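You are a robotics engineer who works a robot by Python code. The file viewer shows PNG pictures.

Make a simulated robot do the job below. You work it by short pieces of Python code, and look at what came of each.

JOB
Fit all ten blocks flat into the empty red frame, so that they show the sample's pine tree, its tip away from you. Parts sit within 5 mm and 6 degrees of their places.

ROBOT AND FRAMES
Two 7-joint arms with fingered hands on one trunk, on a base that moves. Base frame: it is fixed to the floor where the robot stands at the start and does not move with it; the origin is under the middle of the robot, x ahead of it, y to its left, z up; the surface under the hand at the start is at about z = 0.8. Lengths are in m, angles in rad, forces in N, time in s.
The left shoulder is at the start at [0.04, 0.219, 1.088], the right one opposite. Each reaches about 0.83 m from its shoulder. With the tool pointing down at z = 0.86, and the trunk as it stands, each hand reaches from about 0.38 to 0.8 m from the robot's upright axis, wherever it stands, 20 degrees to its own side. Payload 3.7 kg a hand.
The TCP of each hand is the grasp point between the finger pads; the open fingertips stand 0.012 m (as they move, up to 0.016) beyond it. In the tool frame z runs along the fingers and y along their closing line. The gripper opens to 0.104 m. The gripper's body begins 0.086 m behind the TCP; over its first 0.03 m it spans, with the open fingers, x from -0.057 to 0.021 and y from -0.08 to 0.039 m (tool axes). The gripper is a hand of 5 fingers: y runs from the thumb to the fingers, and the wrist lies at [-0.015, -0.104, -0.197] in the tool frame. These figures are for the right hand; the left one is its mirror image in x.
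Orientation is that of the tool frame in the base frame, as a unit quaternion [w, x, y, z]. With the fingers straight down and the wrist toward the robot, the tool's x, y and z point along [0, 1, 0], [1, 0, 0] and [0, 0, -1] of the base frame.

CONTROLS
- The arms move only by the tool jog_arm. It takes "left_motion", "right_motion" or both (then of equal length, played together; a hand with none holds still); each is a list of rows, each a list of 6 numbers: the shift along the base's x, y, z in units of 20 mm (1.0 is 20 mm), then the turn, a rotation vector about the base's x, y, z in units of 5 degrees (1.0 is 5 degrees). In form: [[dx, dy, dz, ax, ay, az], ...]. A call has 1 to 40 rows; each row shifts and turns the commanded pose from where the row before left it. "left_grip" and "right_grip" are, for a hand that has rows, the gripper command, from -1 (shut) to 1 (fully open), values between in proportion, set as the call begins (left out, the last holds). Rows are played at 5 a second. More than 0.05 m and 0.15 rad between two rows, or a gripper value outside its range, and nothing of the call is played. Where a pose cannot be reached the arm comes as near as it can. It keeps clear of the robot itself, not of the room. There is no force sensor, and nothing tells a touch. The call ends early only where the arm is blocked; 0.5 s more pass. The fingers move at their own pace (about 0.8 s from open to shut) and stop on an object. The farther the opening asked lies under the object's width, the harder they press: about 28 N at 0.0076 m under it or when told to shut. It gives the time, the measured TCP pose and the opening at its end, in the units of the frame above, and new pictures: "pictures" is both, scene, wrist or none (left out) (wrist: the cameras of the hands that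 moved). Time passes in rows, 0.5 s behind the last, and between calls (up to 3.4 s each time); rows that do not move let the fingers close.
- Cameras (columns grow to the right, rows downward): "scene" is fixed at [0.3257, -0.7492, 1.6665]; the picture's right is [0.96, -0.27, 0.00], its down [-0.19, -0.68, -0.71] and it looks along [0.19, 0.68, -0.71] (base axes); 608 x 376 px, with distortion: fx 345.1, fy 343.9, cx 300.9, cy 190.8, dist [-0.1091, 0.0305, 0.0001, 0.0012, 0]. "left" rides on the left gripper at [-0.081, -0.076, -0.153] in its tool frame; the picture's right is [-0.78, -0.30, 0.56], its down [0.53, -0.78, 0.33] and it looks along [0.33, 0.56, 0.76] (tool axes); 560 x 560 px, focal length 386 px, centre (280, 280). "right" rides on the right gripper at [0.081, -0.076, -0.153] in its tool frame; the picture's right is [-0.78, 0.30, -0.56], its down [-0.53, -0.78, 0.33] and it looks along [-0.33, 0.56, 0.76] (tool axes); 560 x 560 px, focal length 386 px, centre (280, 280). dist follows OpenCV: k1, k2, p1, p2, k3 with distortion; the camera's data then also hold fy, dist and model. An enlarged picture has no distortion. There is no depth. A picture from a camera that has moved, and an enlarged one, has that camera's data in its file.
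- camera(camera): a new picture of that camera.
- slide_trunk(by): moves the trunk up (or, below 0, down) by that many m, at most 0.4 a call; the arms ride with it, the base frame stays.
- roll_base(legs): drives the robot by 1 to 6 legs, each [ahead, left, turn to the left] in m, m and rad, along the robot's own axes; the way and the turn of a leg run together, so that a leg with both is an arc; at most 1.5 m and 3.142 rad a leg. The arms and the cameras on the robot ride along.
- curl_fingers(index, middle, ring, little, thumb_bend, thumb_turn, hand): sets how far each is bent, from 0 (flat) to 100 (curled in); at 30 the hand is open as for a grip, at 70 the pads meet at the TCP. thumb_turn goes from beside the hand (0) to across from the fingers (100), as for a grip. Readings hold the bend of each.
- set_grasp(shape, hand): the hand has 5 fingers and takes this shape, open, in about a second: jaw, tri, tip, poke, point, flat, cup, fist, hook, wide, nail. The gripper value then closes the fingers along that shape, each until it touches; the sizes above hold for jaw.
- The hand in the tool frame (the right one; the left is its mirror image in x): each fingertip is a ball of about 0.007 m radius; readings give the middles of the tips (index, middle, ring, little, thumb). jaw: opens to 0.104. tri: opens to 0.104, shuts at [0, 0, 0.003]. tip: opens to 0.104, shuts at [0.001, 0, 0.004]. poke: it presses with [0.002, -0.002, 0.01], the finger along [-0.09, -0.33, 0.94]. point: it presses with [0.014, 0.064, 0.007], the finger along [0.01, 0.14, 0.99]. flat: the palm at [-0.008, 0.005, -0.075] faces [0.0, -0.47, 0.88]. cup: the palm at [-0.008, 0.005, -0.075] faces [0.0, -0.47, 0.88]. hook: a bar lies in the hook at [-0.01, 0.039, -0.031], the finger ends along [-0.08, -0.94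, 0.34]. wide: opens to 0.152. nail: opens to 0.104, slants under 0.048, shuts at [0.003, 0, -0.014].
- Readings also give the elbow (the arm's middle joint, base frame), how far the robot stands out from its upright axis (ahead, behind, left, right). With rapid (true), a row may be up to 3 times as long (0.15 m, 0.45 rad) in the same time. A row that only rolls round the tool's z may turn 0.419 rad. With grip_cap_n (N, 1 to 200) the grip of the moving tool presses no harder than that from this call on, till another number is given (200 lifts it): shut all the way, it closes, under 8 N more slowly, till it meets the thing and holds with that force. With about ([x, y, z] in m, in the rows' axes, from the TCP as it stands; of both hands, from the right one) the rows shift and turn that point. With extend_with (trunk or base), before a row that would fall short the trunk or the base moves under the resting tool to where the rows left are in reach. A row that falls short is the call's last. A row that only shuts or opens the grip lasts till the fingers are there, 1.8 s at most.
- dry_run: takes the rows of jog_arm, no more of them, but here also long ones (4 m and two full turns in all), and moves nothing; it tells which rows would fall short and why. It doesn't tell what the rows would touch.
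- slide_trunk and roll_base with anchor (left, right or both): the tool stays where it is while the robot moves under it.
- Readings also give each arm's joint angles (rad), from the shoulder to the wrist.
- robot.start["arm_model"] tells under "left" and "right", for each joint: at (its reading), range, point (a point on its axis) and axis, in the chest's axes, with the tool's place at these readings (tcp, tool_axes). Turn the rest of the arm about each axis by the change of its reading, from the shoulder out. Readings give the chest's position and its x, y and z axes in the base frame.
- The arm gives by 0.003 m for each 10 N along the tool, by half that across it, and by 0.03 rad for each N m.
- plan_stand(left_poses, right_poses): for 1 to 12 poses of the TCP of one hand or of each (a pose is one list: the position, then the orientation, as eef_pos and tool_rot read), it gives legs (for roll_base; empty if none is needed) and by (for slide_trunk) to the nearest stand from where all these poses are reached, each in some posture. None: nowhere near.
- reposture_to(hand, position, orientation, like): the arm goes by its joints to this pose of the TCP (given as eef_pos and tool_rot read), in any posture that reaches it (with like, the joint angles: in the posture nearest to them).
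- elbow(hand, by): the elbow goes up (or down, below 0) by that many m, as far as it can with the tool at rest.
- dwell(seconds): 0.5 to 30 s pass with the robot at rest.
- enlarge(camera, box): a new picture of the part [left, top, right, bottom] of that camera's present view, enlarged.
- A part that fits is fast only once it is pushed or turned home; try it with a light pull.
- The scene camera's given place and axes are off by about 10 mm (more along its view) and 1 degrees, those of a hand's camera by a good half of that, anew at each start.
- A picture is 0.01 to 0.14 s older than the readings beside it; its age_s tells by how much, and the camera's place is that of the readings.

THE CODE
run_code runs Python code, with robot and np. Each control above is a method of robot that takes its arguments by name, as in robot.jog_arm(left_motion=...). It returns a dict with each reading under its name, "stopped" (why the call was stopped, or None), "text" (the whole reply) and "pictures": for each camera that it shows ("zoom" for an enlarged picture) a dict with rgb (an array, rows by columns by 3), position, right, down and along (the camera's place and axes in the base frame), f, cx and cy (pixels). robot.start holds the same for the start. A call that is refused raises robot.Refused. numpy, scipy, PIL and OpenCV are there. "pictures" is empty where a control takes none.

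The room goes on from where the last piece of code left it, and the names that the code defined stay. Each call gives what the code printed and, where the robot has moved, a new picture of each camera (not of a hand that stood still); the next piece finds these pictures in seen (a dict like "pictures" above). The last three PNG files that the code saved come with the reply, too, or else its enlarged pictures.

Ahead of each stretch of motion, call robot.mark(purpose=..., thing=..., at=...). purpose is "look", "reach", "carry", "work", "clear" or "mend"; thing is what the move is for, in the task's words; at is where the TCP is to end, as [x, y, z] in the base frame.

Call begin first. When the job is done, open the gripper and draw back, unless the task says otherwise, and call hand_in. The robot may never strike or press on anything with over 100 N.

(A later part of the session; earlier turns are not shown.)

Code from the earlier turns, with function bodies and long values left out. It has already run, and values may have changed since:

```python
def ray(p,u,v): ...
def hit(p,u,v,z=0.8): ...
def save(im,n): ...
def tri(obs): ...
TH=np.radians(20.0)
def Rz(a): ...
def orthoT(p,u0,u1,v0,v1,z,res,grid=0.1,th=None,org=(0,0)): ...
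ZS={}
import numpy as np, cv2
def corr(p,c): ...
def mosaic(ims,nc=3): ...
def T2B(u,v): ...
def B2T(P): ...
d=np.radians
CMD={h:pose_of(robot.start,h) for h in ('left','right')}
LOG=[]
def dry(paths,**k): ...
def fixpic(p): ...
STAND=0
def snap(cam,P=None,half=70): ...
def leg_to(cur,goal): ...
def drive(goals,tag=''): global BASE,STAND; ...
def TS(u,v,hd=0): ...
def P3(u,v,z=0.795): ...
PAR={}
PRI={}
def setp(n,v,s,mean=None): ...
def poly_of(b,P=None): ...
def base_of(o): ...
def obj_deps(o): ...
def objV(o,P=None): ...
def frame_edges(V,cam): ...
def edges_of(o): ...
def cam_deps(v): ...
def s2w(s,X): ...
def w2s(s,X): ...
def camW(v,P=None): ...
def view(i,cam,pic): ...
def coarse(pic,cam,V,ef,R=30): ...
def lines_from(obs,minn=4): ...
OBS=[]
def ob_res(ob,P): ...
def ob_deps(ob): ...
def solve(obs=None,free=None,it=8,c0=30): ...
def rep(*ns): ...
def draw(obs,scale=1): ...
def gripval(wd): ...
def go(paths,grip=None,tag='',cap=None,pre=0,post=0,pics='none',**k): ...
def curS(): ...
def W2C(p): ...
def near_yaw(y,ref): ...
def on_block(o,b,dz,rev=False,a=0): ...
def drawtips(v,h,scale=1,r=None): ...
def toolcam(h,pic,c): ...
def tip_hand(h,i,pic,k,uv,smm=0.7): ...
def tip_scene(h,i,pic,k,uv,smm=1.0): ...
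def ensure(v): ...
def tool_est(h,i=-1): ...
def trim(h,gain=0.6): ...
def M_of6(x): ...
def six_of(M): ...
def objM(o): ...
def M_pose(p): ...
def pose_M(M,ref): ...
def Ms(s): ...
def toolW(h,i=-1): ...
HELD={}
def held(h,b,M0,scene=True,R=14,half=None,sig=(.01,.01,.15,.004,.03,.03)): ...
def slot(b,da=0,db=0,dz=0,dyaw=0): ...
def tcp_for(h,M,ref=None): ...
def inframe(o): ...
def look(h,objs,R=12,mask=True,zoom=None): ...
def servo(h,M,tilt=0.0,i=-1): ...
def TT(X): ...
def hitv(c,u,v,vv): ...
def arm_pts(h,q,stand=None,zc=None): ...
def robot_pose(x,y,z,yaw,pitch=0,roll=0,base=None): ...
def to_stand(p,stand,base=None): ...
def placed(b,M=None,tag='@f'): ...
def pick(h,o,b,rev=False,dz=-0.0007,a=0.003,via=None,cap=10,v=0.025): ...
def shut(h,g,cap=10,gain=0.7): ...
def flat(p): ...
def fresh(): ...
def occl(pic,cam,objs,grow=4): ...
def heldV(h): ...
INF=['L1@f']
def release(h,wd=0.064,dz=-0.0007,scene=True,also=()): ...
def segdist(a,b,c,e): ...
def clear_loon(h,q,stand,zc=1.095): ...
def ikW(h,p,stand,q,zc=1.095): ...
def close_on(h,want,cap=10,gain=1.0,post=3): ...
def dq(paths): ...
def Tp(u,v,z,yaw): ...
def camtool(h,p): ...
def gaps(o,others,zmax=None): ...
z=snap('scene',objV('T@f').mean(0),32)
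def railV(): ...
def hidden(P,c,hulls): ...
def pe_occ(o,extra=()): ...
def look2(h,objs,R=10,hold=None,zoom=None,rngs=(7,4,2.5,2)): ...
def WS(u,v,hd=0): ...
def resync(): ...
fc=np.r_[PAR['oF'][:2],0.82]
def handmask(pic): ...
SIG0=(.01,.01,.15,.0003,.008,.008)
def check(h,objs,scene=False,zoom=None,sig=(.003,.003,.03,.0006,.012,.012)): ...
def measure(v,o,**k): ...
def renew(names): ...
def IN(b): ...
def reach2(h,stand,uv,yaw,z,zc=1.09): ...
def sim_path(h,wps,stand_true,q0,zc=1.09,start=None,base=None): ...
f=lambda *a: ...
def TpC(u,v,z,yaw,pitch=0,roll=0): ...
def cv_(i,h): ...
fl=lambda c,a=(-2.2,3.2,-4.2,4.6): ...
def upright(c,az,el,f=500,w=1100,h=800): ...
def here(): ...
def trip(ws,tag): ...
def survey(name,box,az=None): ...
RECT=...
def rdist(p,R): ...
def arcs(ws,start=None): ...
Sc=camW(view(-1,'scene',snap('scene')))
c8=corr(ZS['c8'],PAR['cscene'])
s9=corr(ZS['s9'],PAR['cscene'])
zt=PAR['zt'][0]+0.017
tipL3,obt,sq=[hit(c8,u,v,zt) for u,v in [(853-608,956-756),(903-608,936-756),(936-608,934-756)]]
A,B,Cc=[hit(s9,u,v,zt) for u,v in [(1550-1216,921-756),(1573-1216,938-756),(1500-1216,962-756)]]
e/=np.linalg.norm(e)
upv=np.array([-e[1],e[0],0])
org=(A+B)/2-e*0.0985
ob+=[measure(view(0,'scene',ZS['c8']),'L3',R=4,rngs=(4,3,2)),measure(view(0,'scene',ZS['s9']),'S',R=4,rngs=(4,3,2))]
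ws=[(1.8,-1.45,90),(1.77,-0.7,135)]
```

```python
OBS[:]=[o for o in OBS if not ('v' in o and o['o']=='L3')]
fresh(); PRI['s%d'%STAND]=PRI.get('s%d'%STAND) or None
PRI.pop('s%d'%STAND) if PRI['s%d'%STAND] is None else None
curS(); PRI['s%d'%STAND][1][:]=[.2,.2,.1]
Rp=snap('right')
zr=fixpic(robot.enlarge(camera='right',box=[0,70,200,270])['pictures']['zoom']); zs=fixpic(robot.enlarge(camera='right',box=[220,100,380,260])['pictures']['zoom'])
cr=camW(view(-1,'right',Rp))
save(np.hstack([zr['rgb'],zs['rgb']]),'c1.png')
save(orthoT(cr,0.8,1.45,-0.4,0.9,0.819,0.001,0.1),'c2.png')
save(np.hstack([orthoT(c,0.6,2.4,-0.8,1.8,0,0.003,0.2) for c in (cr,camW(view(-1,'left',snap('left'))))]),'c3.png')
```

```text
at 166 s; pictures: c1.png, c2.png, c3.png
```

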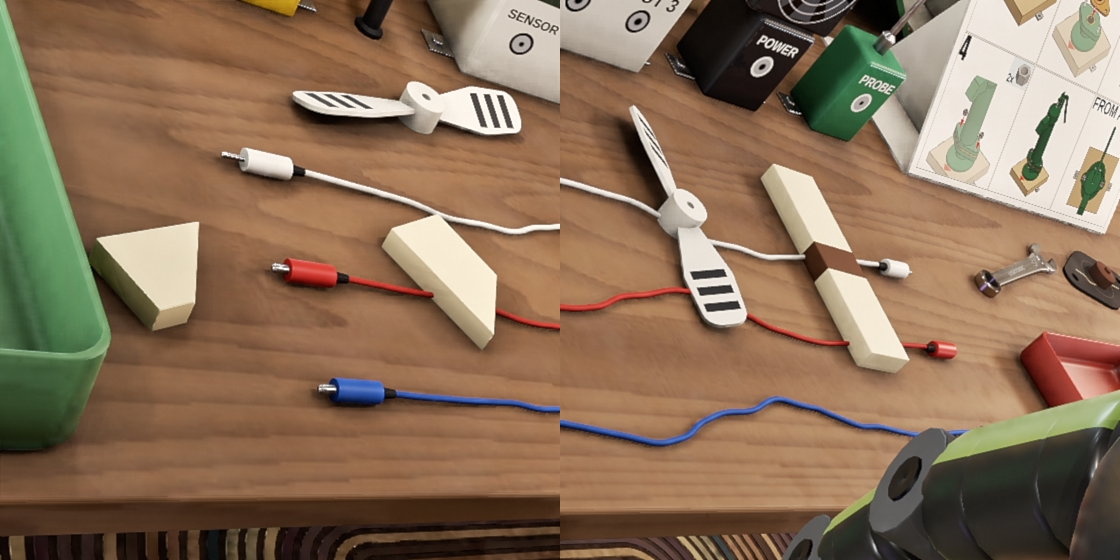

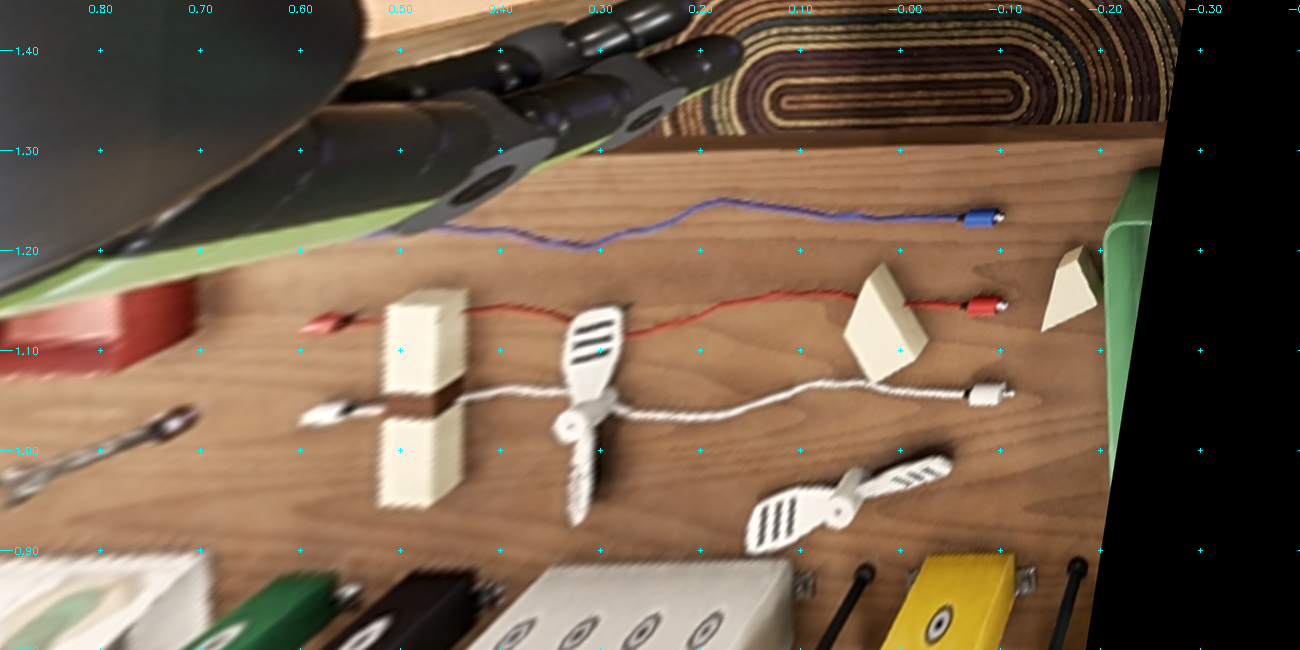

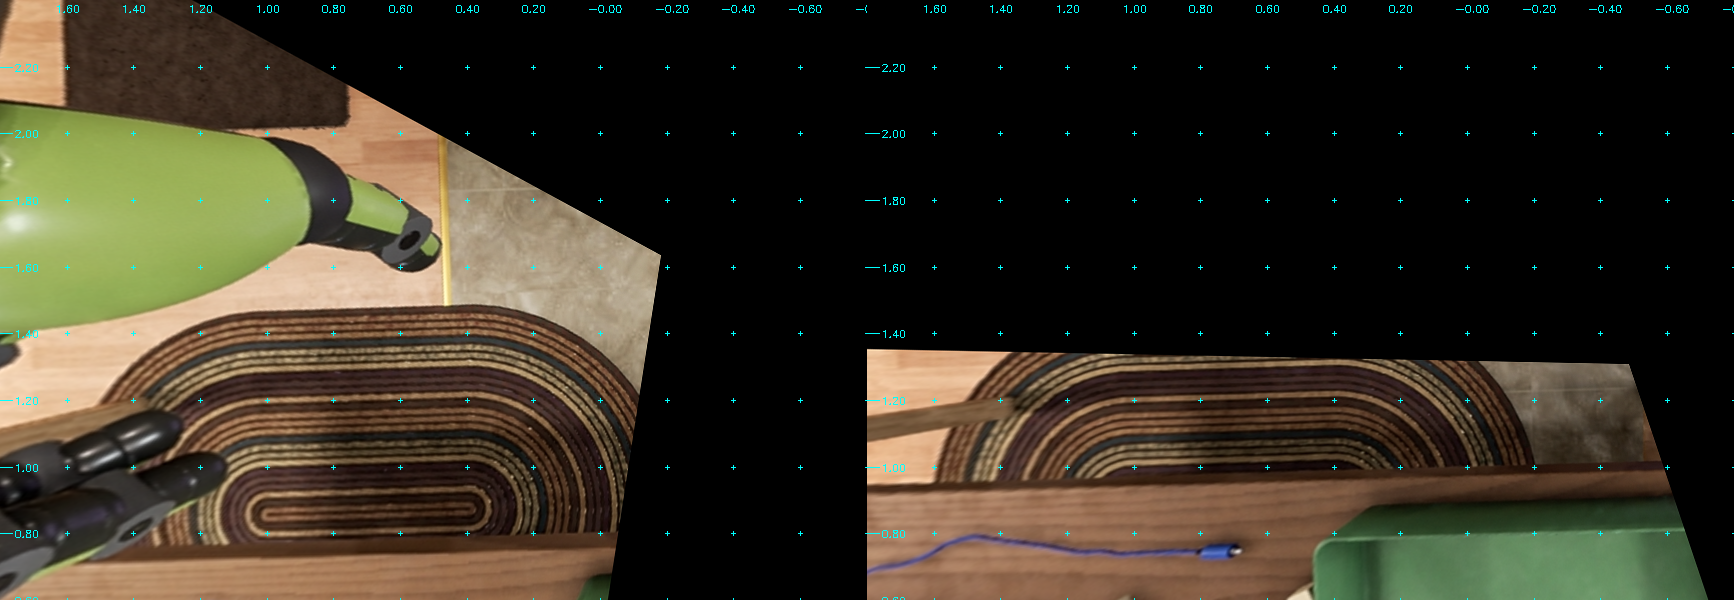

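```python
# first guess of the drift: seen R1 tip (1.187,0.017) is truly (1.2286,0.026); table edge turned by 1.4 deg
s=curS(); Mold=Ms(s); dth=d(-1.4)
seenp=np.r_[T2B(1.187,0.017),0]; truep=np.r_[T2B(1.2286,0.026),0]
D=np.eye(4); D[:3,:3]=Rz(dth); D[:3,3]=truep-Rz(dth)@seenp; Mn=D@Mold
PAR['s%d'%STAND][:]=[Mn[0,3],Mn[1,3],s[2]+dth]; PRI['s%d'%STAND][0][:]=PAR['s%d'%STAND]
vr=view(-1,'right',zr); vs_=view(-1,'right',zs); c1=camW(vr); c2=camW(vs_)
tipL,sqL,sqS=[hit(c1,u,v,zt) for u,v in [(199,222),(97,238),(160,307)]]
upv=(sqL-sqS)/np.linalg.norm(sqL-sqS); org=(sqL+sqS)/2
setp('oL3',[org[0],org[1],np.arctan2(upv[1],upv[0])],[.1,.1,.3]); print(TT(tipL),TT(sqL),TT(sqS))
pts=[hit(c2,u,v,zt) for u,v in [(774-560,164),(807-560,172),(908-560,355),(870-560,352)]]; print([TT(p).round(3) for p in pts])
org=np.mean(pts,0); PAR['oS'][:2]=org[:2]; OBS[:]=[o for o in OBS if not ('v' in o and o['o']=='S')]
ob=[measure(vr,'R1',R=10),measure(vr,'L3',R=8),measure(vs_,'S',R=10)]
ob+=[measure(view(-1,'left',snap('left')),b,R=8) for b in ('R1','S')]
solve(it=6); rep('s%d'%STAND,'dS','dC3','dC1'); print(here())
for b in ('L3','R1','S'): print(b,B2T(PAR['o'+b])[:2].round(4),np.degrees(PAR['o'+b][2]-TH).round(1))
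save(mosaic(draw(ob)),'c1.png')
```

```text
[ 1.15726734 -0.12982127  0.81897234] [ 1.18204594 -0.18628394  0.81897234] [ 1.22507967 -0.16630469  0.81897234]
[array([0.998, 0.487, 0.819]), array([0.996, 0.532, 0.819]), array([1.194, 0.525, 0.819]), array([1.196, 0.471, 0.819])]
right 73 R1 shift [ 10. -10.] lines 7 inl 0.99
right 73 L3 shift [-1.  2.] lines 7 inl 0.98
right 73 S shift [1. 2.] lines 8 inl 0.98
left 73 R1 shift [-4. -4.] lines 4 inl 1.00
left 73 S shift [0. 0.] lines 3 inl 0.96
solve: res 1498 median 0.49 >4: 0.02
s11 [ 36.5  42.3 -48. ] +- [2.  5.2 4.5]
dS [197.4 197.4] +- [0.4 0.4]
dC3 [62.9 21.6] +- [0.2 0.1]
dC1 [94.9 57.5] +- [0.1 0.1]
[  1.7737494   -0.7400248  135.90324649]
L3 [ 1.2157 -0.1923] -156.1
R1 [1.1328 0.0029] -62.0
S [1.115  0.4857] 86.3
at 166 s; pictures: c1.png
```

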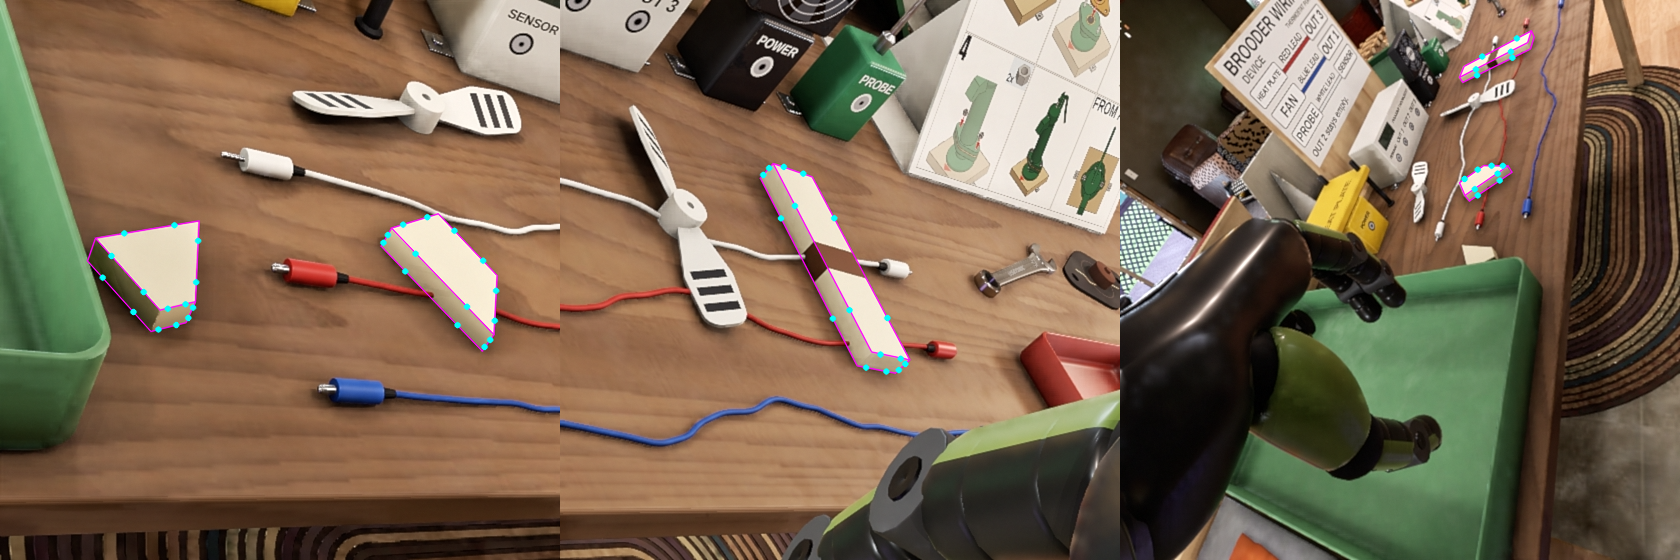

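```python
def line3(obs):
    """3D line from its picture in two cameras; returns (v,z) at given u in table axes"""
    N=[];b=[]
    for c,p,q in obs:
        n=TT(np.cross(ray(c,*p),ray(c,*q))); N.append(n); b.append(n@TT(c['position']))
    N=np.array(N);b=np.array(b)
    return [np.linalg.lstsq(N[:,1:],b-N[:,0]*u,rcond=None)[0].round(3) for u in (1.1,1.2)]
cR_=camW(vr); cS_=corr(ZS['c8'],PAR['cscene']); cL_=camW(view(-1,'left',snap('left')))
print('rim',line3([(cR_,(20,60),(108,325)),(cS_,(710-608,1105-756),(1070-608,893-756))]))
print('rim',line3([(cL_,(290,275),(385,258)),(cS_,(710-608,1105-756),(1070-608,893-756))]))
X,e=tri([(camW(vs_),688-560,205),(corr(ZS['s9'],PAR['cscene']),1571-1216,1030-756)]); print('propeller hub',TT(X).round(3),e)
print('white plug',TT(hit(camW(vs_),880-560,266,0.807)).round(3),TT(hit(camW(vs_),910-560,270,0.807)).round(3))
RECT['rug']=(0.4,1.53,0.15,1.3); RECT['rug2']=(0.6,1.42,-0.03,0.2)
gS=on_block('S',0,-0.001); gS[3]=near_yaw(gS[3],TH+d(86))
for st_ in [(1.76,0.10,115),(1.75,0.05,120)]:
    Sx=WS(*st_); f=lambda p: to_stand(W2C(p),Sx)
    print(st_,dq({'left':[f(gS+[0,0,0.07,0,0,0]),f(gS),f(gS)]})); arcs([(1.8,-0.35,122),st_])
gL=on_block('L3',-0.014,-0.001); gL[3]=near_yaw(gL[3],TH+d(204)); gR=on_block('R1',0.038,-0.001); gR[3]=near_yaw(gR[3],TH+d(298))
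for st_ in [(1.68,-0.2,190),(1.68,-0.25,180),(1.68,-0.15,200)]:
    Sx=WS(*st_); f=lambda p: to_stand(W2C(p),Sx); U_=np.array([0,0,0.06,0,0,0])
    print(st_,dq({'right':[f(gL+U_),f(gL),f(gL+U_),f(gR+U_),f(gR),f(gR+U_),robot_pose(0.45,-0.2,1.0,20),robot_pose(0.45,-0.2,1.0,20)]}))
```

```text
rim [array([-0.225,  0.853]), array([-0.229,  0.863])]
rim [array([-0.247,  0.885]), array([-0.234,  0.87 ])]
propeller hub [1.094 0.32  0.824] [0.002308011482735713, 0.002308011482735802]
white plug [1.098 0.568 0.807] [1.095 0.616 0.807]
(1.76, 0.1, 115) every row is in reach left 
(1.8, -0.35, 122) [ 0.29 -0.27 -0.24] {'table': 0.13, 'grey': 0.11, 'work': 0.07, 'rug2': 0.22}
(1.76, 0.1, 115) [ 0.41 -0.18 -0.12] {'table': 0.12, 'grey': 0.23, 'work': 0.07, 'rug': -0.04, 'rug2': 0.06}
(1.75, 0.05, 120) every row is in reach left 
(1.8, -0.35, 122) [ 0.29 -0.27 -0.24] {'table': 0.13, 'grey': 0.11, 'work': 0.07, 'rug2': 0.22}
(1.75, 0.05, 120) [ 0.37 -0.16 -0.03] {'table': 0.11, 'grey': 0.23, 'work': 0.07, 'rug': -0.04, 'rug2': 0.05}
(1.68, -0.2, 190) every row is in reach right 
(1.68, -0.25, 180) every row is in reach right 
(1.68, -0.15, 200) every row is in reach right
at 166 s; pictures: scene
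```

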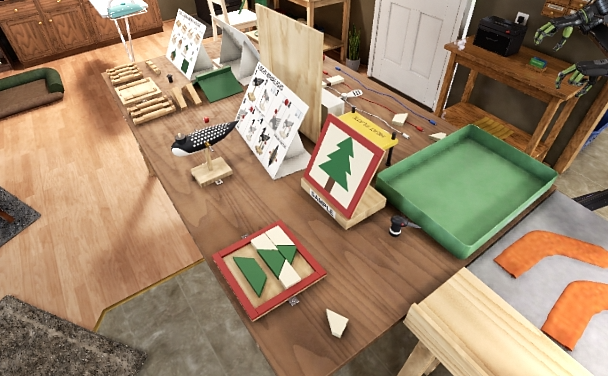

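```python
robot.mark(purpose='reach',thing='strip with the trunk',at=[float(x) for x in W2C(gS)[:3]])
r=trip([(1.79,-0.35,124),(1.76,0.06,118)],'strip stand')
curS(); PRI['s%d'%STAND][1][:]=[.08,.08,.05]
resync()
g=W2C(gS+[0,0,0.075,0,0,0]); g[3]=near_yaw(g[3],CMD['left'][3]); ab=g.copy(); ab[2]=0.98
rr=dry({'left':[ab,g]})
if 'every row' in rr['text']: r=go({'left':[ab,g]},grip={'left':0.072},tag='pre S')
```

```text
goal [1.5655 0.6919 2.4565]
t 171.5 stopped None base [1.5612, 0.6902, 2.472] chest z 1.0866
  left [1.1563 0.9075 1.1202] [126.3  14.8   0.2] err mm [-2.4  0.7  0.2] deg [-0.34 -0.17  0.22] w 0.0574 elbow [1.1382, 0.5001, 1.2719] q [2.4, 0.72, -1.8, 2.08, 1.44, -1.15, 1.21]
  right [1.3842 1.1471 1.1495] [ 1.414e+02  1.480e+01 -1.000e-01] err mm [-2.9  0.2 -0.5] deg [-0.24 -0.15 -0.14] w 0.0686 elbow [1.7477, 1.1752, 1.1876] q [2.26, 1.14, -1.46, 2.15, 1.44, -1.55, 1.01]
now at [1.75500e+00 6.00000e-02 1.18886e+02] [-0.0006, 0.0016, 1.0] [0.513, 0.387, 0.48, 0.566]
16 rows: every row is in reach
left fingertips at the last pose, as now bent (base frame): [[0.804, 0.871, 0.89], [0.788, 0.866, 0.89], [0.786, 0.82, 0.95], [0.776, 0.815, 0.955], [0.819, 0.8, 0.891]]
pre S 16 rows
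t 175.1 stopped None base [1.5611, 0.6902, 2.472] chest z 1.0873
  left [0.8062 0.8338 0.8946] [1.093e+02 0.000e+00 1.000e-01] err mm [ 0.2 -1.2  1.5] deg [0.33 0.02 0.11] w 0.0719 elbow [1.0748, 0.5762, 1.1019] q [1.64, 0.63, -1.77, 0.6, 2.15, -1.01, -0.74]
  right [1.3834 1.1454 1.1498] [141.4  15.   -0.2] err mm [-1.6 -2.   0.1] deg [-0.05  0.04 -0.02] w 0.0686 elbow [1.7505, 1.1767, 1.1828] q [2.26, 1.14, -1.46, 2.15, 1.44, -1.55, 1.01]
at 175 s; pictures: scene, right, left
```

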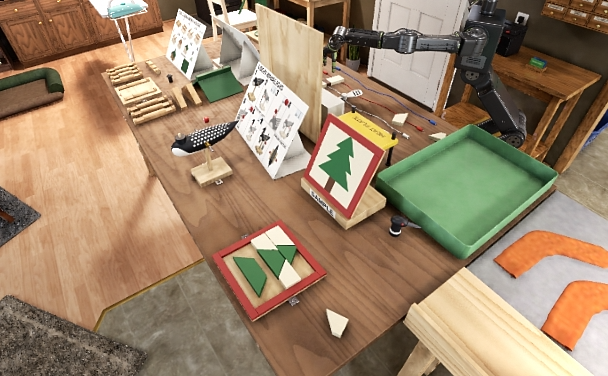

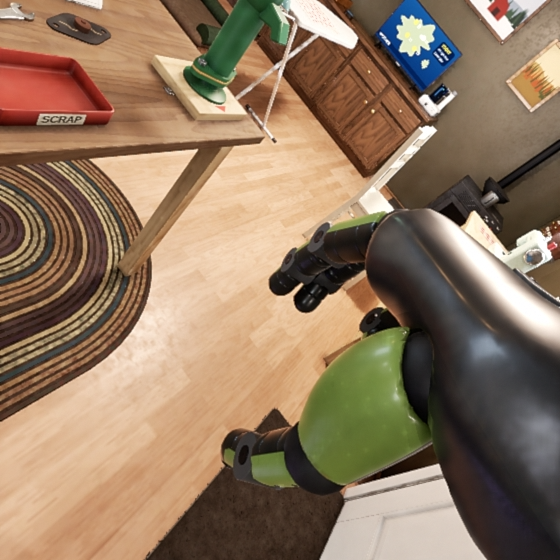

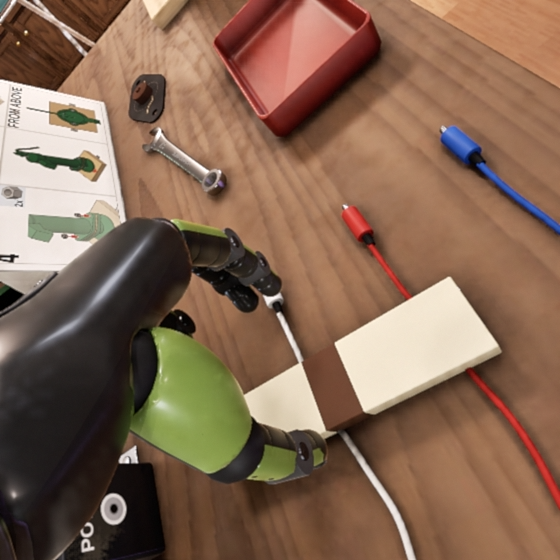

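```python
fresh()
ob=look2('left',['S'],R=30); solve(it=6); rep('s%d'%STAND,'nleft%d'%(len(LOG)-1),'dS'); print(here())
want=W2C(on_block('S',0,-0.001,a=0.002)); want[3]=near_yaw(want[3],CMD['left'][3]); print((want-CMD['left']).round(4))
t=dq({'left':[want,want]}); print(t)
if 'every row' in t:
    g=pick('left','S',0,a=0.002,dz=-0.0005)
    ob+=look2('left',['S']); solve(it=4,c0=5)
    now=pose_M(np.linalg.inv(Ms(curS()))@toolW('left'),g[3]); want=W2C(on_block('S',0,-0.001,a=0.002)); want[3]=near_yaw(want[3],now[3])
    print((Rz(-now[3])@(now-want)[:3]*1000).round(1),np.degrees(now[3:]-want[3:]).round(2))
save(mosaic(draw(ob,1.3)),'c1.png')
```

```text
left 77 S shift [-12.   7.] lines 4 inl 0.96
solve: res 1506 median 0.49 >4: 0.02
s12 [ 39.2  49.2 -52.8] +- [3.7 5.7 5.7]
nleft77 [ 0.4  0.2  0.6 -0.2  0.6 -0.1] +- [0.6 0.6 0.5 1.8 1.8 1.8]
dS [197.4 197.5] +- [0.4 0.4]
[1.76048765e+00 5.74568402e-02 1.18612426e+02]
[-0.007  -0.0013 -0.075   0.0048  0.      0.    ]
every row is in reach left 
trim left [ 0.4 -1.3  1.8] [0.29 0.09 0.08]
down S 6 rows
t 177.7 stopped None base [1.5611, 0.6902, 2.472] chest z 1.0873
  left [0.8016 0.8362 0.8175] [1.092e+02 0.000e+00 1.000e-01] err mm [ 2.6  2.4 -1.2] deg [-0.06  0.02  0.11] w 0.0719 elbow [1.0817, 0.6015, 1.0568] q [1.47, 0.54, -1.67, 0.4, 2.17, -0.97, -0.9]
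  right [1.3836 1.1454 1.15  ] [141.4  15.   -0.2] err mm [-1.4 -2.   0.3] deg [-0.05  0.04 -0.02] w 0.0686 elbow [1.7505, 1.1767, 1.1828] q [2.26, 1.14, -1.46, 2.15, 1.44, -1.55, 1.01]
off grasp pose mm [ 2.2  1.7 -0.4]
left 78 S shift [1. 1.] lines 6 inl 0.95
solve: res 1518 median 0.48 >4: 0.02
[ 1.6 -2.2 -0.5] [-0.11  0.13 -0.08]
at 178 s; pictures: scene, left, c1.png
```

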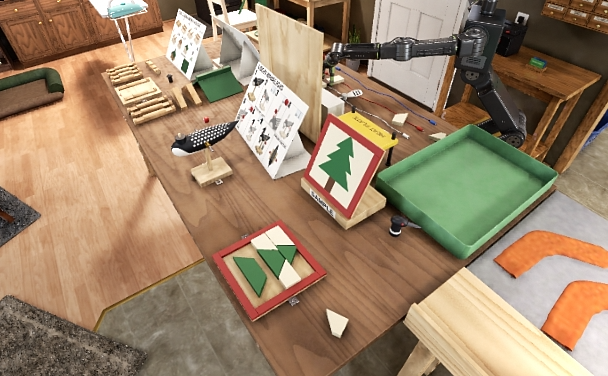

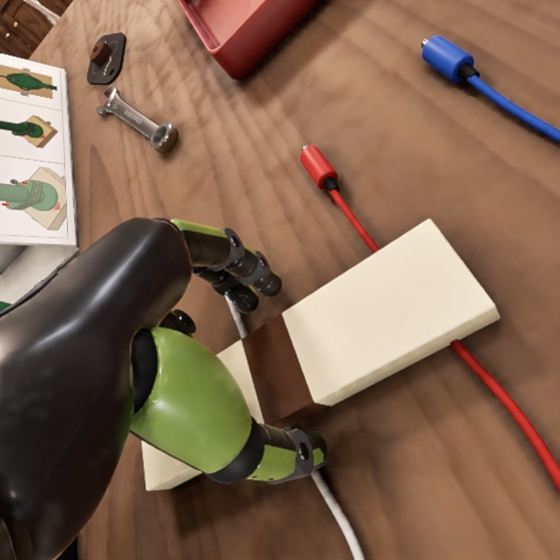

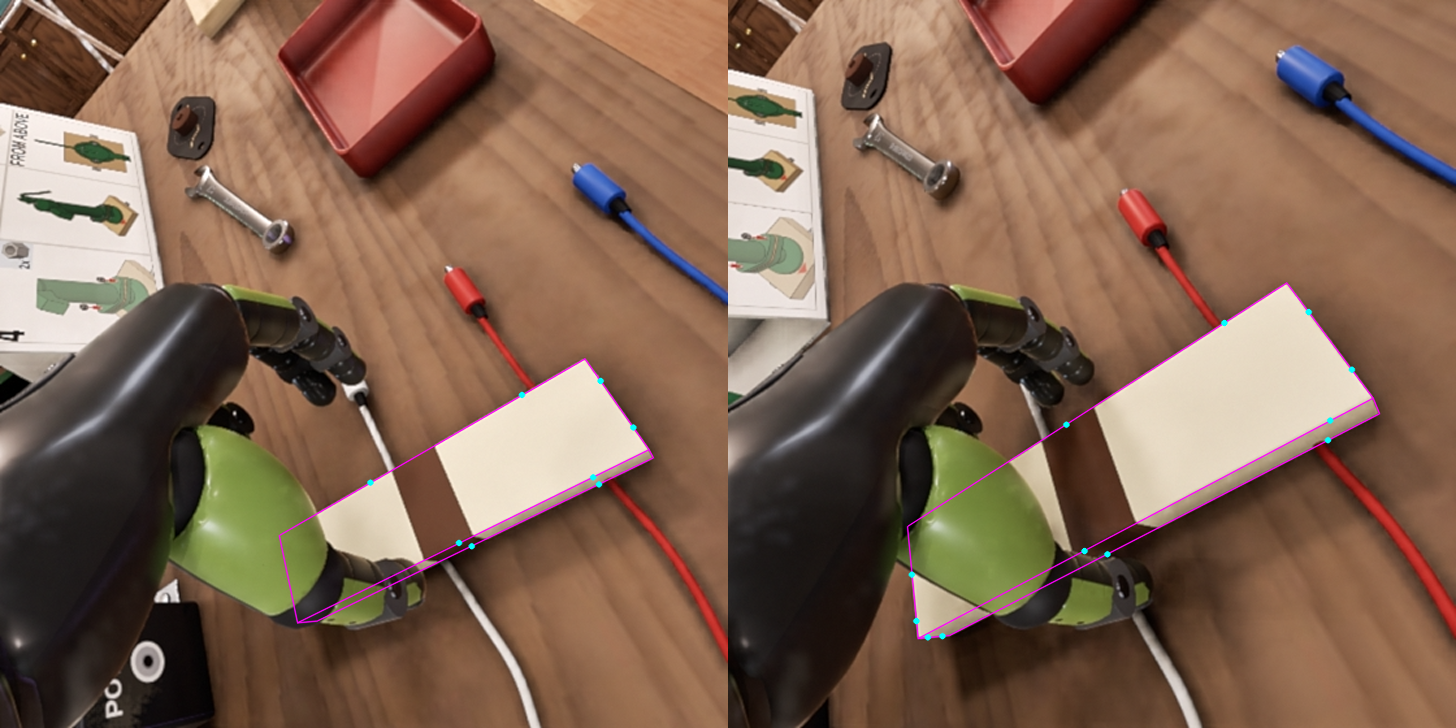

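```python
import inspect
print(want, CMD, here())
```

```text
[0.79938904 0.83308759 0.81821383 1.90909412 0.         0.        ] {'left': array([0.79898381, 0.83378946, 0.81866468, 1.90743268, 0.        ,
       0.        ]), 'right': array([ 1.38499177,  1.1474048 ,  1.14966059,  2.46958837,  0.26050229,
       -0.00295201])} [1.75880556e+00 5.64228784e-02 1.18413898e+02]
at 178 s; pictures: none, as the robot has not moved
```

```python
r=close_on('left',want,cap=14)
print(r['left_opening'] if 'left_opening' in r else [k for k in r])
ob=held('left','S',objM('S'),scene=False,sig=SIG0)
save(mosaic(draw(ob,1.3)),'c1.png')
```

```text
tool minus wanted (a,b,z) mm [ 1.6 -2.2 -0.5] [-0.11  0.13 -0.08]
close 1 rows
t 179.0 stopped None base [1.5611, 0.6902, 2.472] chest z 1.0873
  left [0.7979 0.8342 0.8185] [1.092e+02 0.000e+00 1.000e-01] err mm [ 0.4  2.7 -0.7] deg [-0.17  0.02  0.11] w 0.0454 elbow [1.0855, 0.6084, 1.0545] q [1.47, 0.53, -1.66, 0.37, 2.18, -0.98, -0.92]
  right [1.3835 1.1456 1.15  ] [141.4  15.   -0.2] err mm [-1.5 -1.8  0.3] deg [-0.05  0.04 -0.02] w 0.0686 elbow [1.7505, 1.1767, 1.1828] q [2.26, 1.14, -1.46, 2.15, 1.44, -1.55, 1.01]
[[-0.0088, 0.0283, 0.0041], [0.0078, 0.0279, 0.0046], [0.025, -0.0068, -0.0566], [0.0358, -0.0077, -0.0614], [0.0001, -0.0343, 0.0024]] [54.0, 54.0, 95.0, 96.0, 51.0, 100.0]
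['stopped', 'text', 't', 'left_eef_pos', 'left_tool_rot', 'left_grip_width', 'left_shape', 'left_bend', 'left_fingertips', 'left_joint angles', 'left_elbow', 'right_eef_pos', 'right_tool_rot', 'right_grip_width', 'right_shape', 'right_bend', 'right_fingertips', 'right_joint angles', 'right_elbow', "left joints allow a turn about the tool's z of", 'trunk travel left (down, up)', 'robot x, y, heading', 'stands out', 'chest position', 'chest axes', 'pictures']
left 79 S@h79 shift [-3.  6.] lines 6 inl 0.94
solve: res 12 median 0.34 >4: 0.00
solve: res 12 median 0.34 >4: 0.00
in hand S a,b,z mm [ -2.9  -0.3 -16.2] yaw,rx,ry [0.11 0.06 0.26] sd [0.1 0.1 1.1 0.2 2.3 6.2]
at 179 s; pictures: scene, left, c1.png
```

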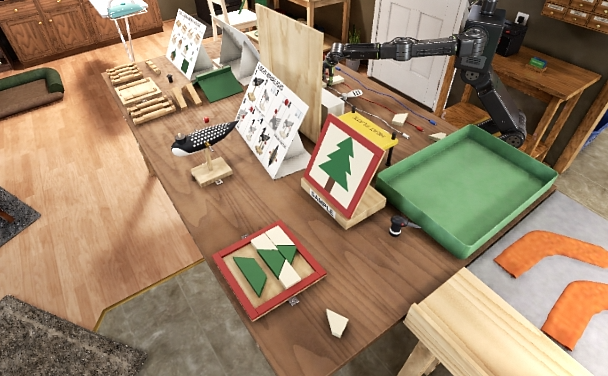

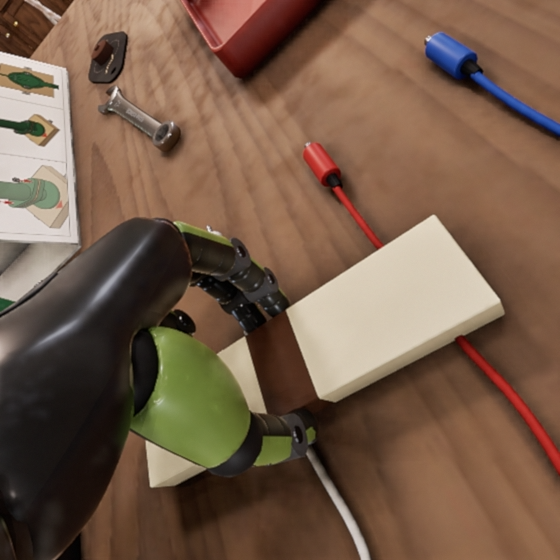

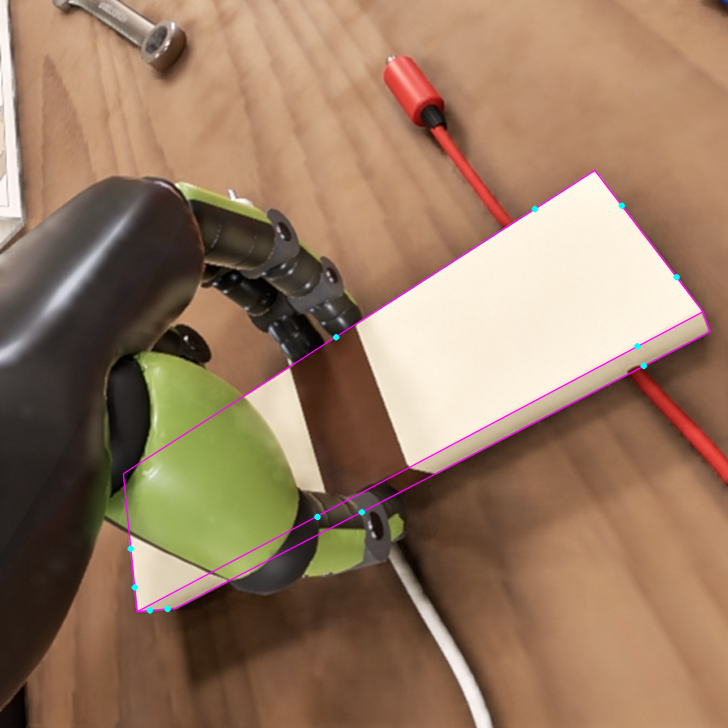

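```python
up=CMD['left'].copy(); up[2]+=0.04
park=robot_pose(0.42,0.25,1.15,0,15)
mid=robot_pose(0.60,0.33,1.0,-22,4)
print(dq({'left':[up,mid,park]}))
robot.mark(purpose='carry',thing='bottom strip block',at=[float(x) for x in park[:3]])
r=go({'left':[up]},v=0.015,tag='lift S')
```

```text
every row is in reach left 
lift S 4 rows
t 180.3 stopped None base [1.5611, 0.6902, 2.472] chest z 1.0873
  left [0.7973 0.8327 0.8583] [1.093e+02 0.000e+00 1.000e-01] err mm [-0.2  1.2 -0.9] deg [-0.06  0.02  0.11] w 0.0426 elbow [1.083, 0.5958, 1.0784] q [1.54, 0.56, -1.67, 0.43, 2.13, -1.02, -0.85]
  right [1.3834 1.1455 1.15  ] [141.4  15.   -0.2] err mm [-1.6 -1.9  0.3] deg [-0.05  0.04 -0.02] w 0.0686 elbow [1.7505, 1.1767, 1.1828] q [2.26, 1.14, -1.46, 2.15, 1.44, -1.55, 1.01]
at 180 s; pictures: scene, left
```

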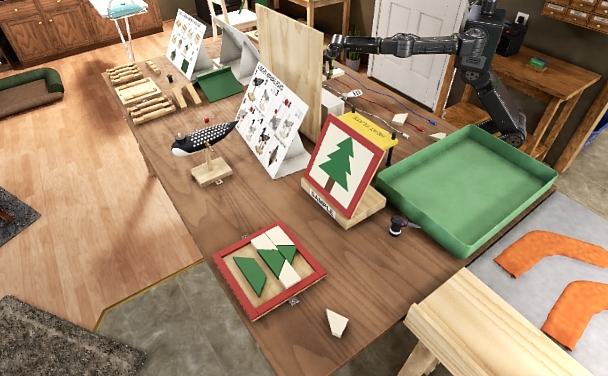

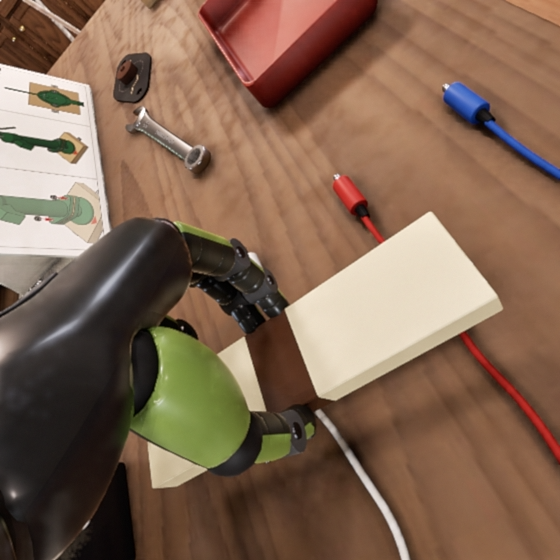

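```python
print(r['left_fingertips'],r['left_bend'])
ob=held('left','S',toolW('left')@HELD['left'][1],scene=False,sig=SIG0)
z=robot.enlarge(camera='left',box=[200,250,400,480])['pictures']['zoom']['rgb']
save(mosaic(draw(ob,1.3)+[z]),'c1.png')
for e in LOG[-40:]:
    rr=e.get('r')
    if rr and e.get('tag'): print(e['tag'],rr['left_grip_width'],rr['right_grip_width'])
print(LOG[-1].keys())
```

```text
[[-0.0088, 0.0272, 0.0043], [0.0086, 0.0271, 0.004], [0.0252, -0.0058, -0.0639], [0.0356, -0.0073, -0.0697], [-0.0002, -0.0314, 0.0028]] [54.0, 54.0, 100.0, 100.0, 54.0, 100.0]
Traceback (most recent call last):
  File "code100", line 2, in <module>
    ob=held('left','S',toolW('left')@HELD['left'][1],scene=False,sig=SIG0)
                       ~~~~~^^^^^^^^
  File "code27", line 16, in toolW
    i=i%len(LOG); v=view(i,h,LOG[i]['pics'][h][0]); c=camW(v); t=toolcam(h,v['pic'],PAR['c'+h])
                             ~~~~~~~~~~~~~~^^^
KeyError: 'left'
at 180 s; pictures: none, as the robot has not moved
```

```python
snap('left')
ob=held('left','S',toolW('left')@HELD['left'][1],scene=False,sig=SIG0)
z=robot.enlarge(camera='left',box=[190,260,400,470])['pictures']['zoom']['rgb']
save(mosaic(draw(ob,1.3)+[z]),'c1.png')
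print(LOG[-1].keys())
```

```text
left 80 S@h80 shift [-2. -3.] lines 6 inl 0.96
solve: res 12 median 0.23 >4: 0.00
solve: res 12 median 0.23 >4: 0.00
in hand S a,b,z mm [ -2.4  -0.4 -16.3] yaw,rx,ry [ 0.8  -0.64  0.31] sd [0.1 0.1 1.  0.2 2.3 6.1]
dict_keys(['r', 'cmd', 'stand', 'tag', 'pics'])
at 180 s; pictures: c1.png
```

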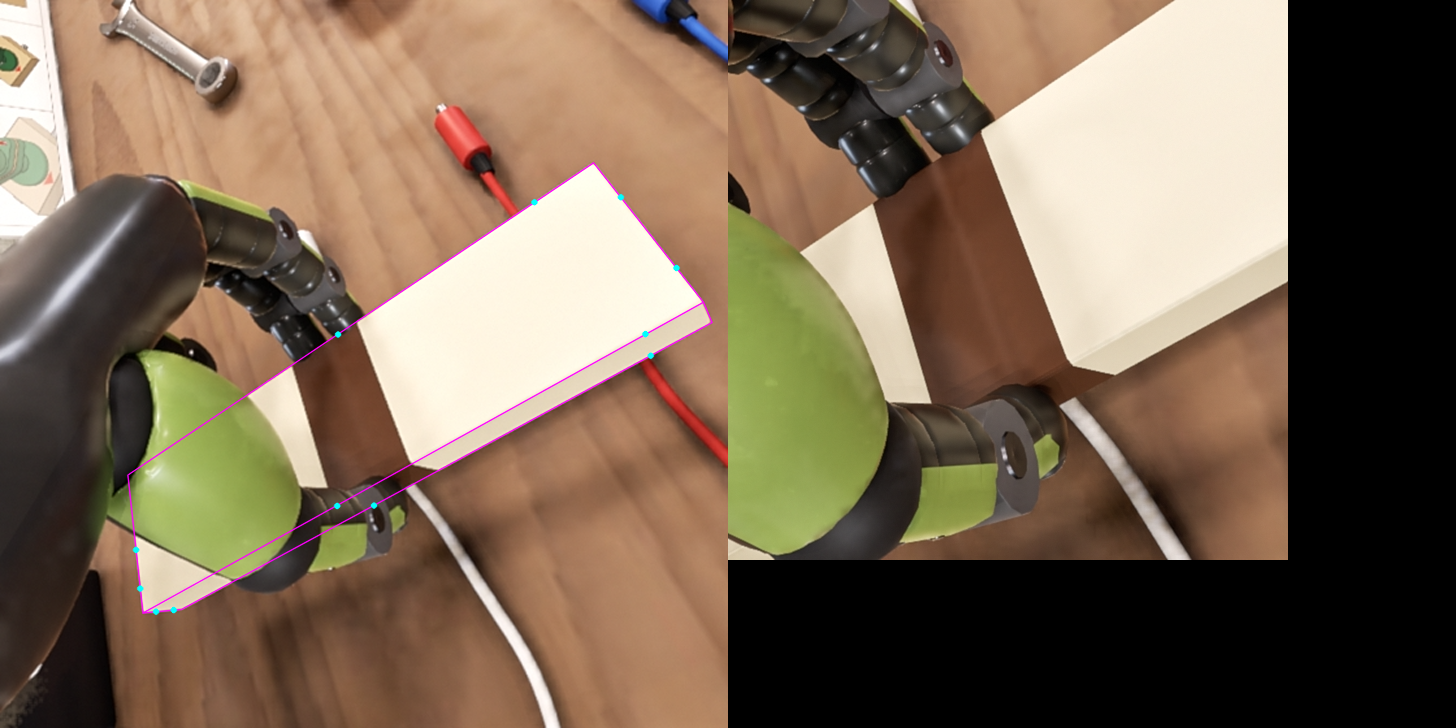

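```python
for i,e in enumerate(LOG):
    rr=e['r']
    if 'left_grip_width' in rr:
        s=''
        for h in ('left','right'):
            if rr[h+'_grip_width']<0.052:
                ft=np.array(rr[h+'_fingertips'])*1000; s+=' %s w %.1f y %s z %s'%(h,rr[h+'_grip_width']*1000,ft[[0,1,4],1],ft[[0,1,4],2])
        if s: print(i,e['tag'],s)
```

```text
5 close L1  left w 46.6 y [ 25.6  26.2 -35.3] z [3.4 4.4 3.7]
6 carry L1  left w 41.6 y [ 23.7  25.4 -35. ] z [4.2 3.4 3.7]
7 lower L1  left w 41.6 y [ 23.7  25.4 -35. ] z [4.2 3.4 3.7]
13 close  right w 44.1 y [ 27.7  27.9 -31.4] z [3.4 4.4 2.9]
14 carry L2  right w 44.0 y [ 27.7  27.9 -31.4] z [3.4 4.4 2.9]
15 fresh  right w 44.0 y [ 27.7  27.9 -31.4] z [3.4 4.4 2.9]
16 lower L2  right w 44.0 y [ 27.7  27.9 -31.4] z [3.4 4.4 2.9]
23 close  left w 43.6 y [ 28.7  24.9 -33.2] z [4.3 3.9 3.4]
24 lift T, pre R2  left w 38.8 y [ 26.2  22.2 -31. ] z [4.1 3.8 2.4]
25 fresh  left w 38.8 y [ 26.2  22.2 -31. ] z [4.1 3.8 2.4]
26 down R2  left w 38.8 y [ 26.2  22.2 -31. ] z [4.1 3.8 2.4]
27 close  left w 39.3 y [ 25.8  22.2 -30.3] z [3.8 3.8 2.5] right w 45.8 y [ 29.3  29.3 -33. ] z [3.8 3.9 2.4]
28 carry pose  left w 39.7 y [ 25.8  22.2 -31.2] z [3.8 3.8 2.8] right w 43.0 y [ 27.9  28.1 -30.5] z [3.5 4.1 2.3]
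29 stand A2  left w 39.7 y [ 25.8  22.2 -31.2] z [3.8 3.8 2.8] right w 42.6 y [ 27.9  28.1 -30.5] z [3.5 4.1 2.3]
30 fresh  left w 39.7 y [ 25.8  22.2 -31.2] z [3.8 3.8 2.8] right w 42.6 y [ 27.9  28.1 -30.5] z [3.5 4.1 2.3]
31 stand A2  left w 39.7 y [ 25.8  22.2 -31.2] z [3.8 3.8 2.8] right w 43.4 y [ 27.9  28.1 -30.5] z [3.5 4.1 2.3]
32 fresh  left w 39.7 y [ 25.8  22.2 -31.2] z [3.8 3.8 2.8] right w 43.4 y [ 27.9  28.1 -30.5] z [3.5 4.1 2.3]
33 over T  left w 39.2 y [ 25.8  22.2 -31.2] z [3.8 3.8 2.8] right w 43.1 y [ 27.9  28.1 -30.5] z [3.5 4.1 2.3]
34 fresh  left w 39.2 y [ 25.8  22.2 -31.2] z [3.8 3.8 2.8] right w 43.1 y [ 27.9  28.1 -30.5] z [3.5 4.1 2.3]
35 lower T  left w 39.7 y [ 25.8  22.2 -31.2] z [3.8 3.8 2.8] right w 42.6 y [ 27.9  28.1 -30.5] z [3.5 4.1 2.3]
36 release T  right w 42.6 y [ 27.9  28.1 -30.5] z [3.5 4.1 2.3]
37 over R2  right w 43.0 y [ 27.9  28.1 -31.1] z [3.5 4.1 3.1]
38 fresh  right w 43.0 y [ 27.9  28.1 -31.1] z [3.5 4.1 3.1]
39 lower R2  right w 43.0 y [ 27.9  28.1 -31.1] z [3.5 4.1 3.1]
45 close  right w 47.3 y [ 30.6  30.  -32.2] z [4.6 4.1 3.3]
46 carry G2  right w 42.2 y [ 27.9  28.4 -31.8] z [3.7 3.8 3.2]
47 fresh  right w 42.2 y [ 27.9  28.4 -31.8] z [3.7 3.8 3.2]
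48 lower G2  right w 42.9 y [ 27.9  28.4 -32.3] z [3.7 3.8 2.2]
56 close  left w 47.7 y [ 30.   28.8 -32.8] z [4.1 4.1 2.3]
57 G3 over the loon  left w 42.6 y [ 26.6  26.6 -32.5] z [3.3 3.9 2.3]
58 G3 down to frame  left w 42.5 y [ 26.6  26.6 -31.7] z [3.3 3.9 3.3]
59 fresh  left w 42.5 y [ 26.6  26.6 -31.7] z [3.3 3.9 3.3]
60 lower G3  left w 43.0 y [ 27.   27.2 -31.9] z [4.1 4.  3.1]
79 close  left w 45.4 y [ 28.3  27.9 -34.3] z [4.1 4.6 2.4]
80 lift S  left w 42.6 y [ 27.2  27.1 -31.4] z [4.3 4.  2.8]
at 180 s; pictures: none, as the robot has not moved
```

```python
r=go({'left':[mid,park]},v=0.035,tag='park S',blend=0.08)
print(r['stands out'])
for w in [(1.68,-0.2,190),(1.68,-0.25,180),(1.70,-0.25,185)]:
    arcs([w])
```

```text
park S 15 rows
t 184.4 stopped None base [1.5611, 0.6902, 2.472] chest z 1.0861
  left [1.0766 0.7584 1.1505] [ 1.415e+02  1.480e+01 -1.000e-01] err mm [-0.1  3.5  0.5] deg [-0.09 -0.25 -0.1 ] w 0.042 elbow [1.1481, 0.3764, 1.2073] q [2.52, 1.14, -1.77, 2.15, 1.5, -1.43, 1.01]
  right [1.3838 1.1455 1.1499] [141.4  15.   -0.2] err mm [-1.2 -1.9  0.2] deg [-0.05  0.04 -0.02] w 0.0686 elbow [1.7468, 1.1775, 1.1817] q [2.26, 1.14, -1.46, 2.15, 1.44, -1.55, 1.01]
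[0.481, 0.387, 0.568, 0.565]
(1.68, -0.2, 190) [-0.04  0.28  1.25] {'table': 0.03, 'grey': 0.24, 'work': 0.04, 'rug': -0.05, 'rug2': -0.02}
(1.68, -0.25, 180) [-0.09  0.32  1.07] {'table': 0.03, 'grey': 0.2, 'work': 0.04, 'rug': -0.04, 'rug2': -0.02}
(1.7, -0.25, 185) [-0.1   0.32  1.16] {'table': 0.04, 'grey': 0.22, 'work': 0.02, 'rug': -0.04, 'rug2': -0.01}
at 184 s; pictures: scene, left
```

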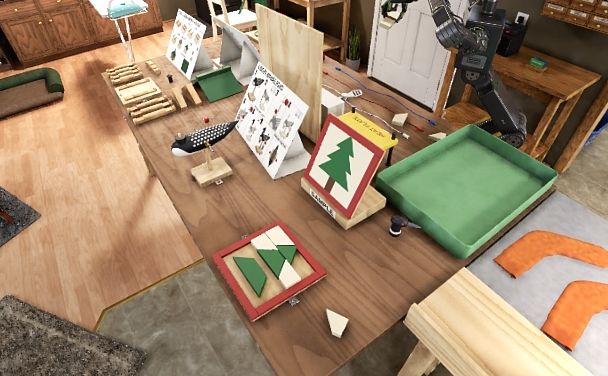

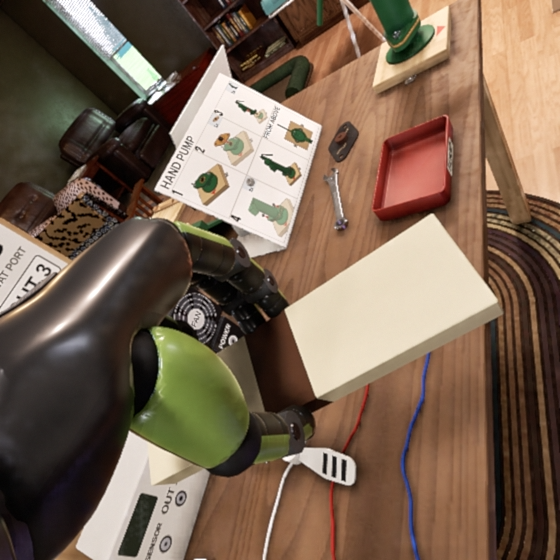

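```python
for hd,uv in [(190,(1.68,-0.2))]:
    st=WS(*uv,hd)
    for nm,p in [('L3',W2C(on_block('L3',-0.015,-0.0007))),('R1',W2C(on_block('R1',0.038,-0.0007)))]:
        loc=Rz(-st[2])@(p[:3]-[st[0],st[1],0]); print(nm,loc.round(3),np.degrees(near_yaw(p[3]-st[2],0)).round(1))
gl=W2C(on_block('L3',-0.015,-0.0007))
robot.mark(purpose='reach',thing='cream block of the third row, left',at=[float(x) for x in gl[:3]])
r=trip([(1.68,-0.2,190)],'stand L3')
```

```text
L3 [ 0.46  -0.103  0.819] 13.9
R1 [ 0.468 -0.306  0.819] 108.0
goal [1.5899 0.4235 3.7214]
t 188.2 stopped None base [1.5848, 0.4237, -2.59] chest z 1.0866
  left [ 1.3584 -0.0083  1.1495] [-148.6   14.8   -0. ] err mm [ 0.3  1.  -0.5] deg [-0.16 -0.23 -0.02] w 0.0419 elbow [1.7364, -0.073, 1.2093] q [2.52, 1.14, -1.77, 2.15, 1.5, -1.43, 1.01]
  right [1.0974 0.413  1.1514] [-148.5   15.    -0.2] err mm [ 2.5 -1.8  1.7] deg [-0.    0.05  0.  ] w 0.0686 elbow [1.1954, 0.7656, 1.1855] q [2.26, 1.14, -1.46, 2.15, 1.44, -1.55, 1.01]
now at [  1.675  -0.198 188.383] [-0.0004, -0.0006, 1.0] [0.481, 0.387, 0.568, 0.565]
at 188 s; pictures: scene, right, left
```

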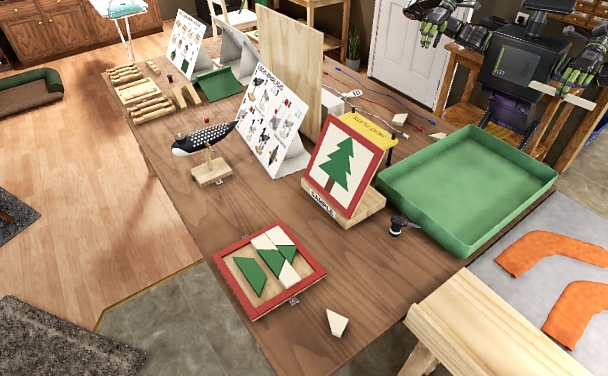

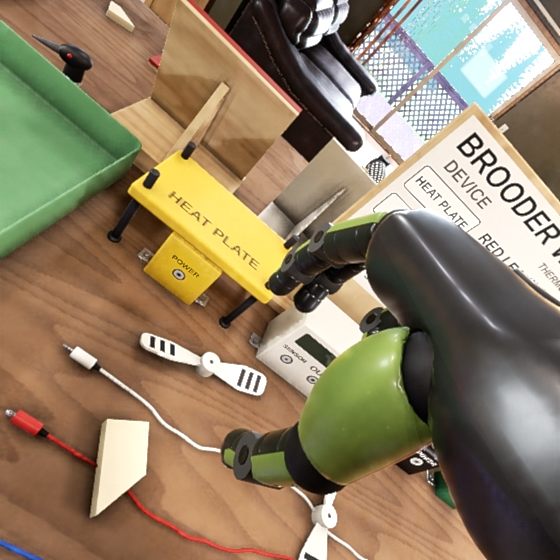

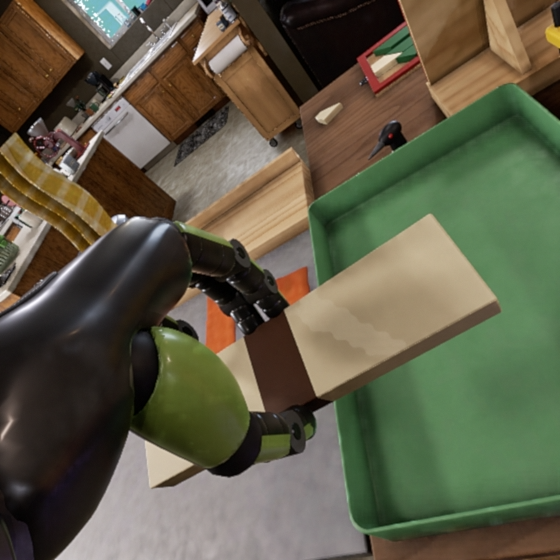

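```python
resync()
print(PRI['s%d'%STAND], PRI['oR1'], PRI['oL3'])
ob=look2('right',['R1'],R=25,rngs=(12,7,4,2.5))
solve(it=6,c0=15)
rep('s%d'%STAND,'oR1','oL3')
save(mosaic(draw(ob,1.5)),'c1.png')
print(here())
for o in ('L3','R1'):
    x=PAR['o'+o]; print(o,B2T(np.r_[x[:2],0]).round(4),np.degrees(x[2]-TH).round(1), poly_of(o).round(4).tolist())
```

```text
(array([ 0.03592177,  0.05318479, -0.05622175]), array([0.03, 0.03, 0.03])) (array([ 1.10531355,  0.40466382, -0.73865825]), array([0.1, 0.1, 0.3])) (array([ 1.19127529,  0.24598025, -2.35786998]), array([0.1, 0.1, 0.3]))
right 83 R1 shift [-4.  1.] lines 5 inl 1.00
solve: res 1552 median 0.48 >4: 0.02
s13 [ 26.8  68.3 -68.7] +- [2.3 5.9 5.3]
oR1 [1063.4  390.  -733.4] +- [0.8 1.  2.5]
oL3 [ 1208.2   234.8 -2375.5] +- [1.1 1.1 5.4]
[  1.66899188  -0.20076998 187.66490313]
L3 [ 1.2156 -0.1926  0.    ] -156.1 [[0.0245, 0.0], [-0.0245, 0.0], [-0.0245, -0.0216], [0.0245, -0.0629]]
R1 [1.1327 0.0028 0.    ] -62.0 [[-0.0245, 0.0], [0.0245, 0.0], [0.0245, 0.0949], [-0.0245, 0.0575]]
at 188 s; pictures: c1.png
```

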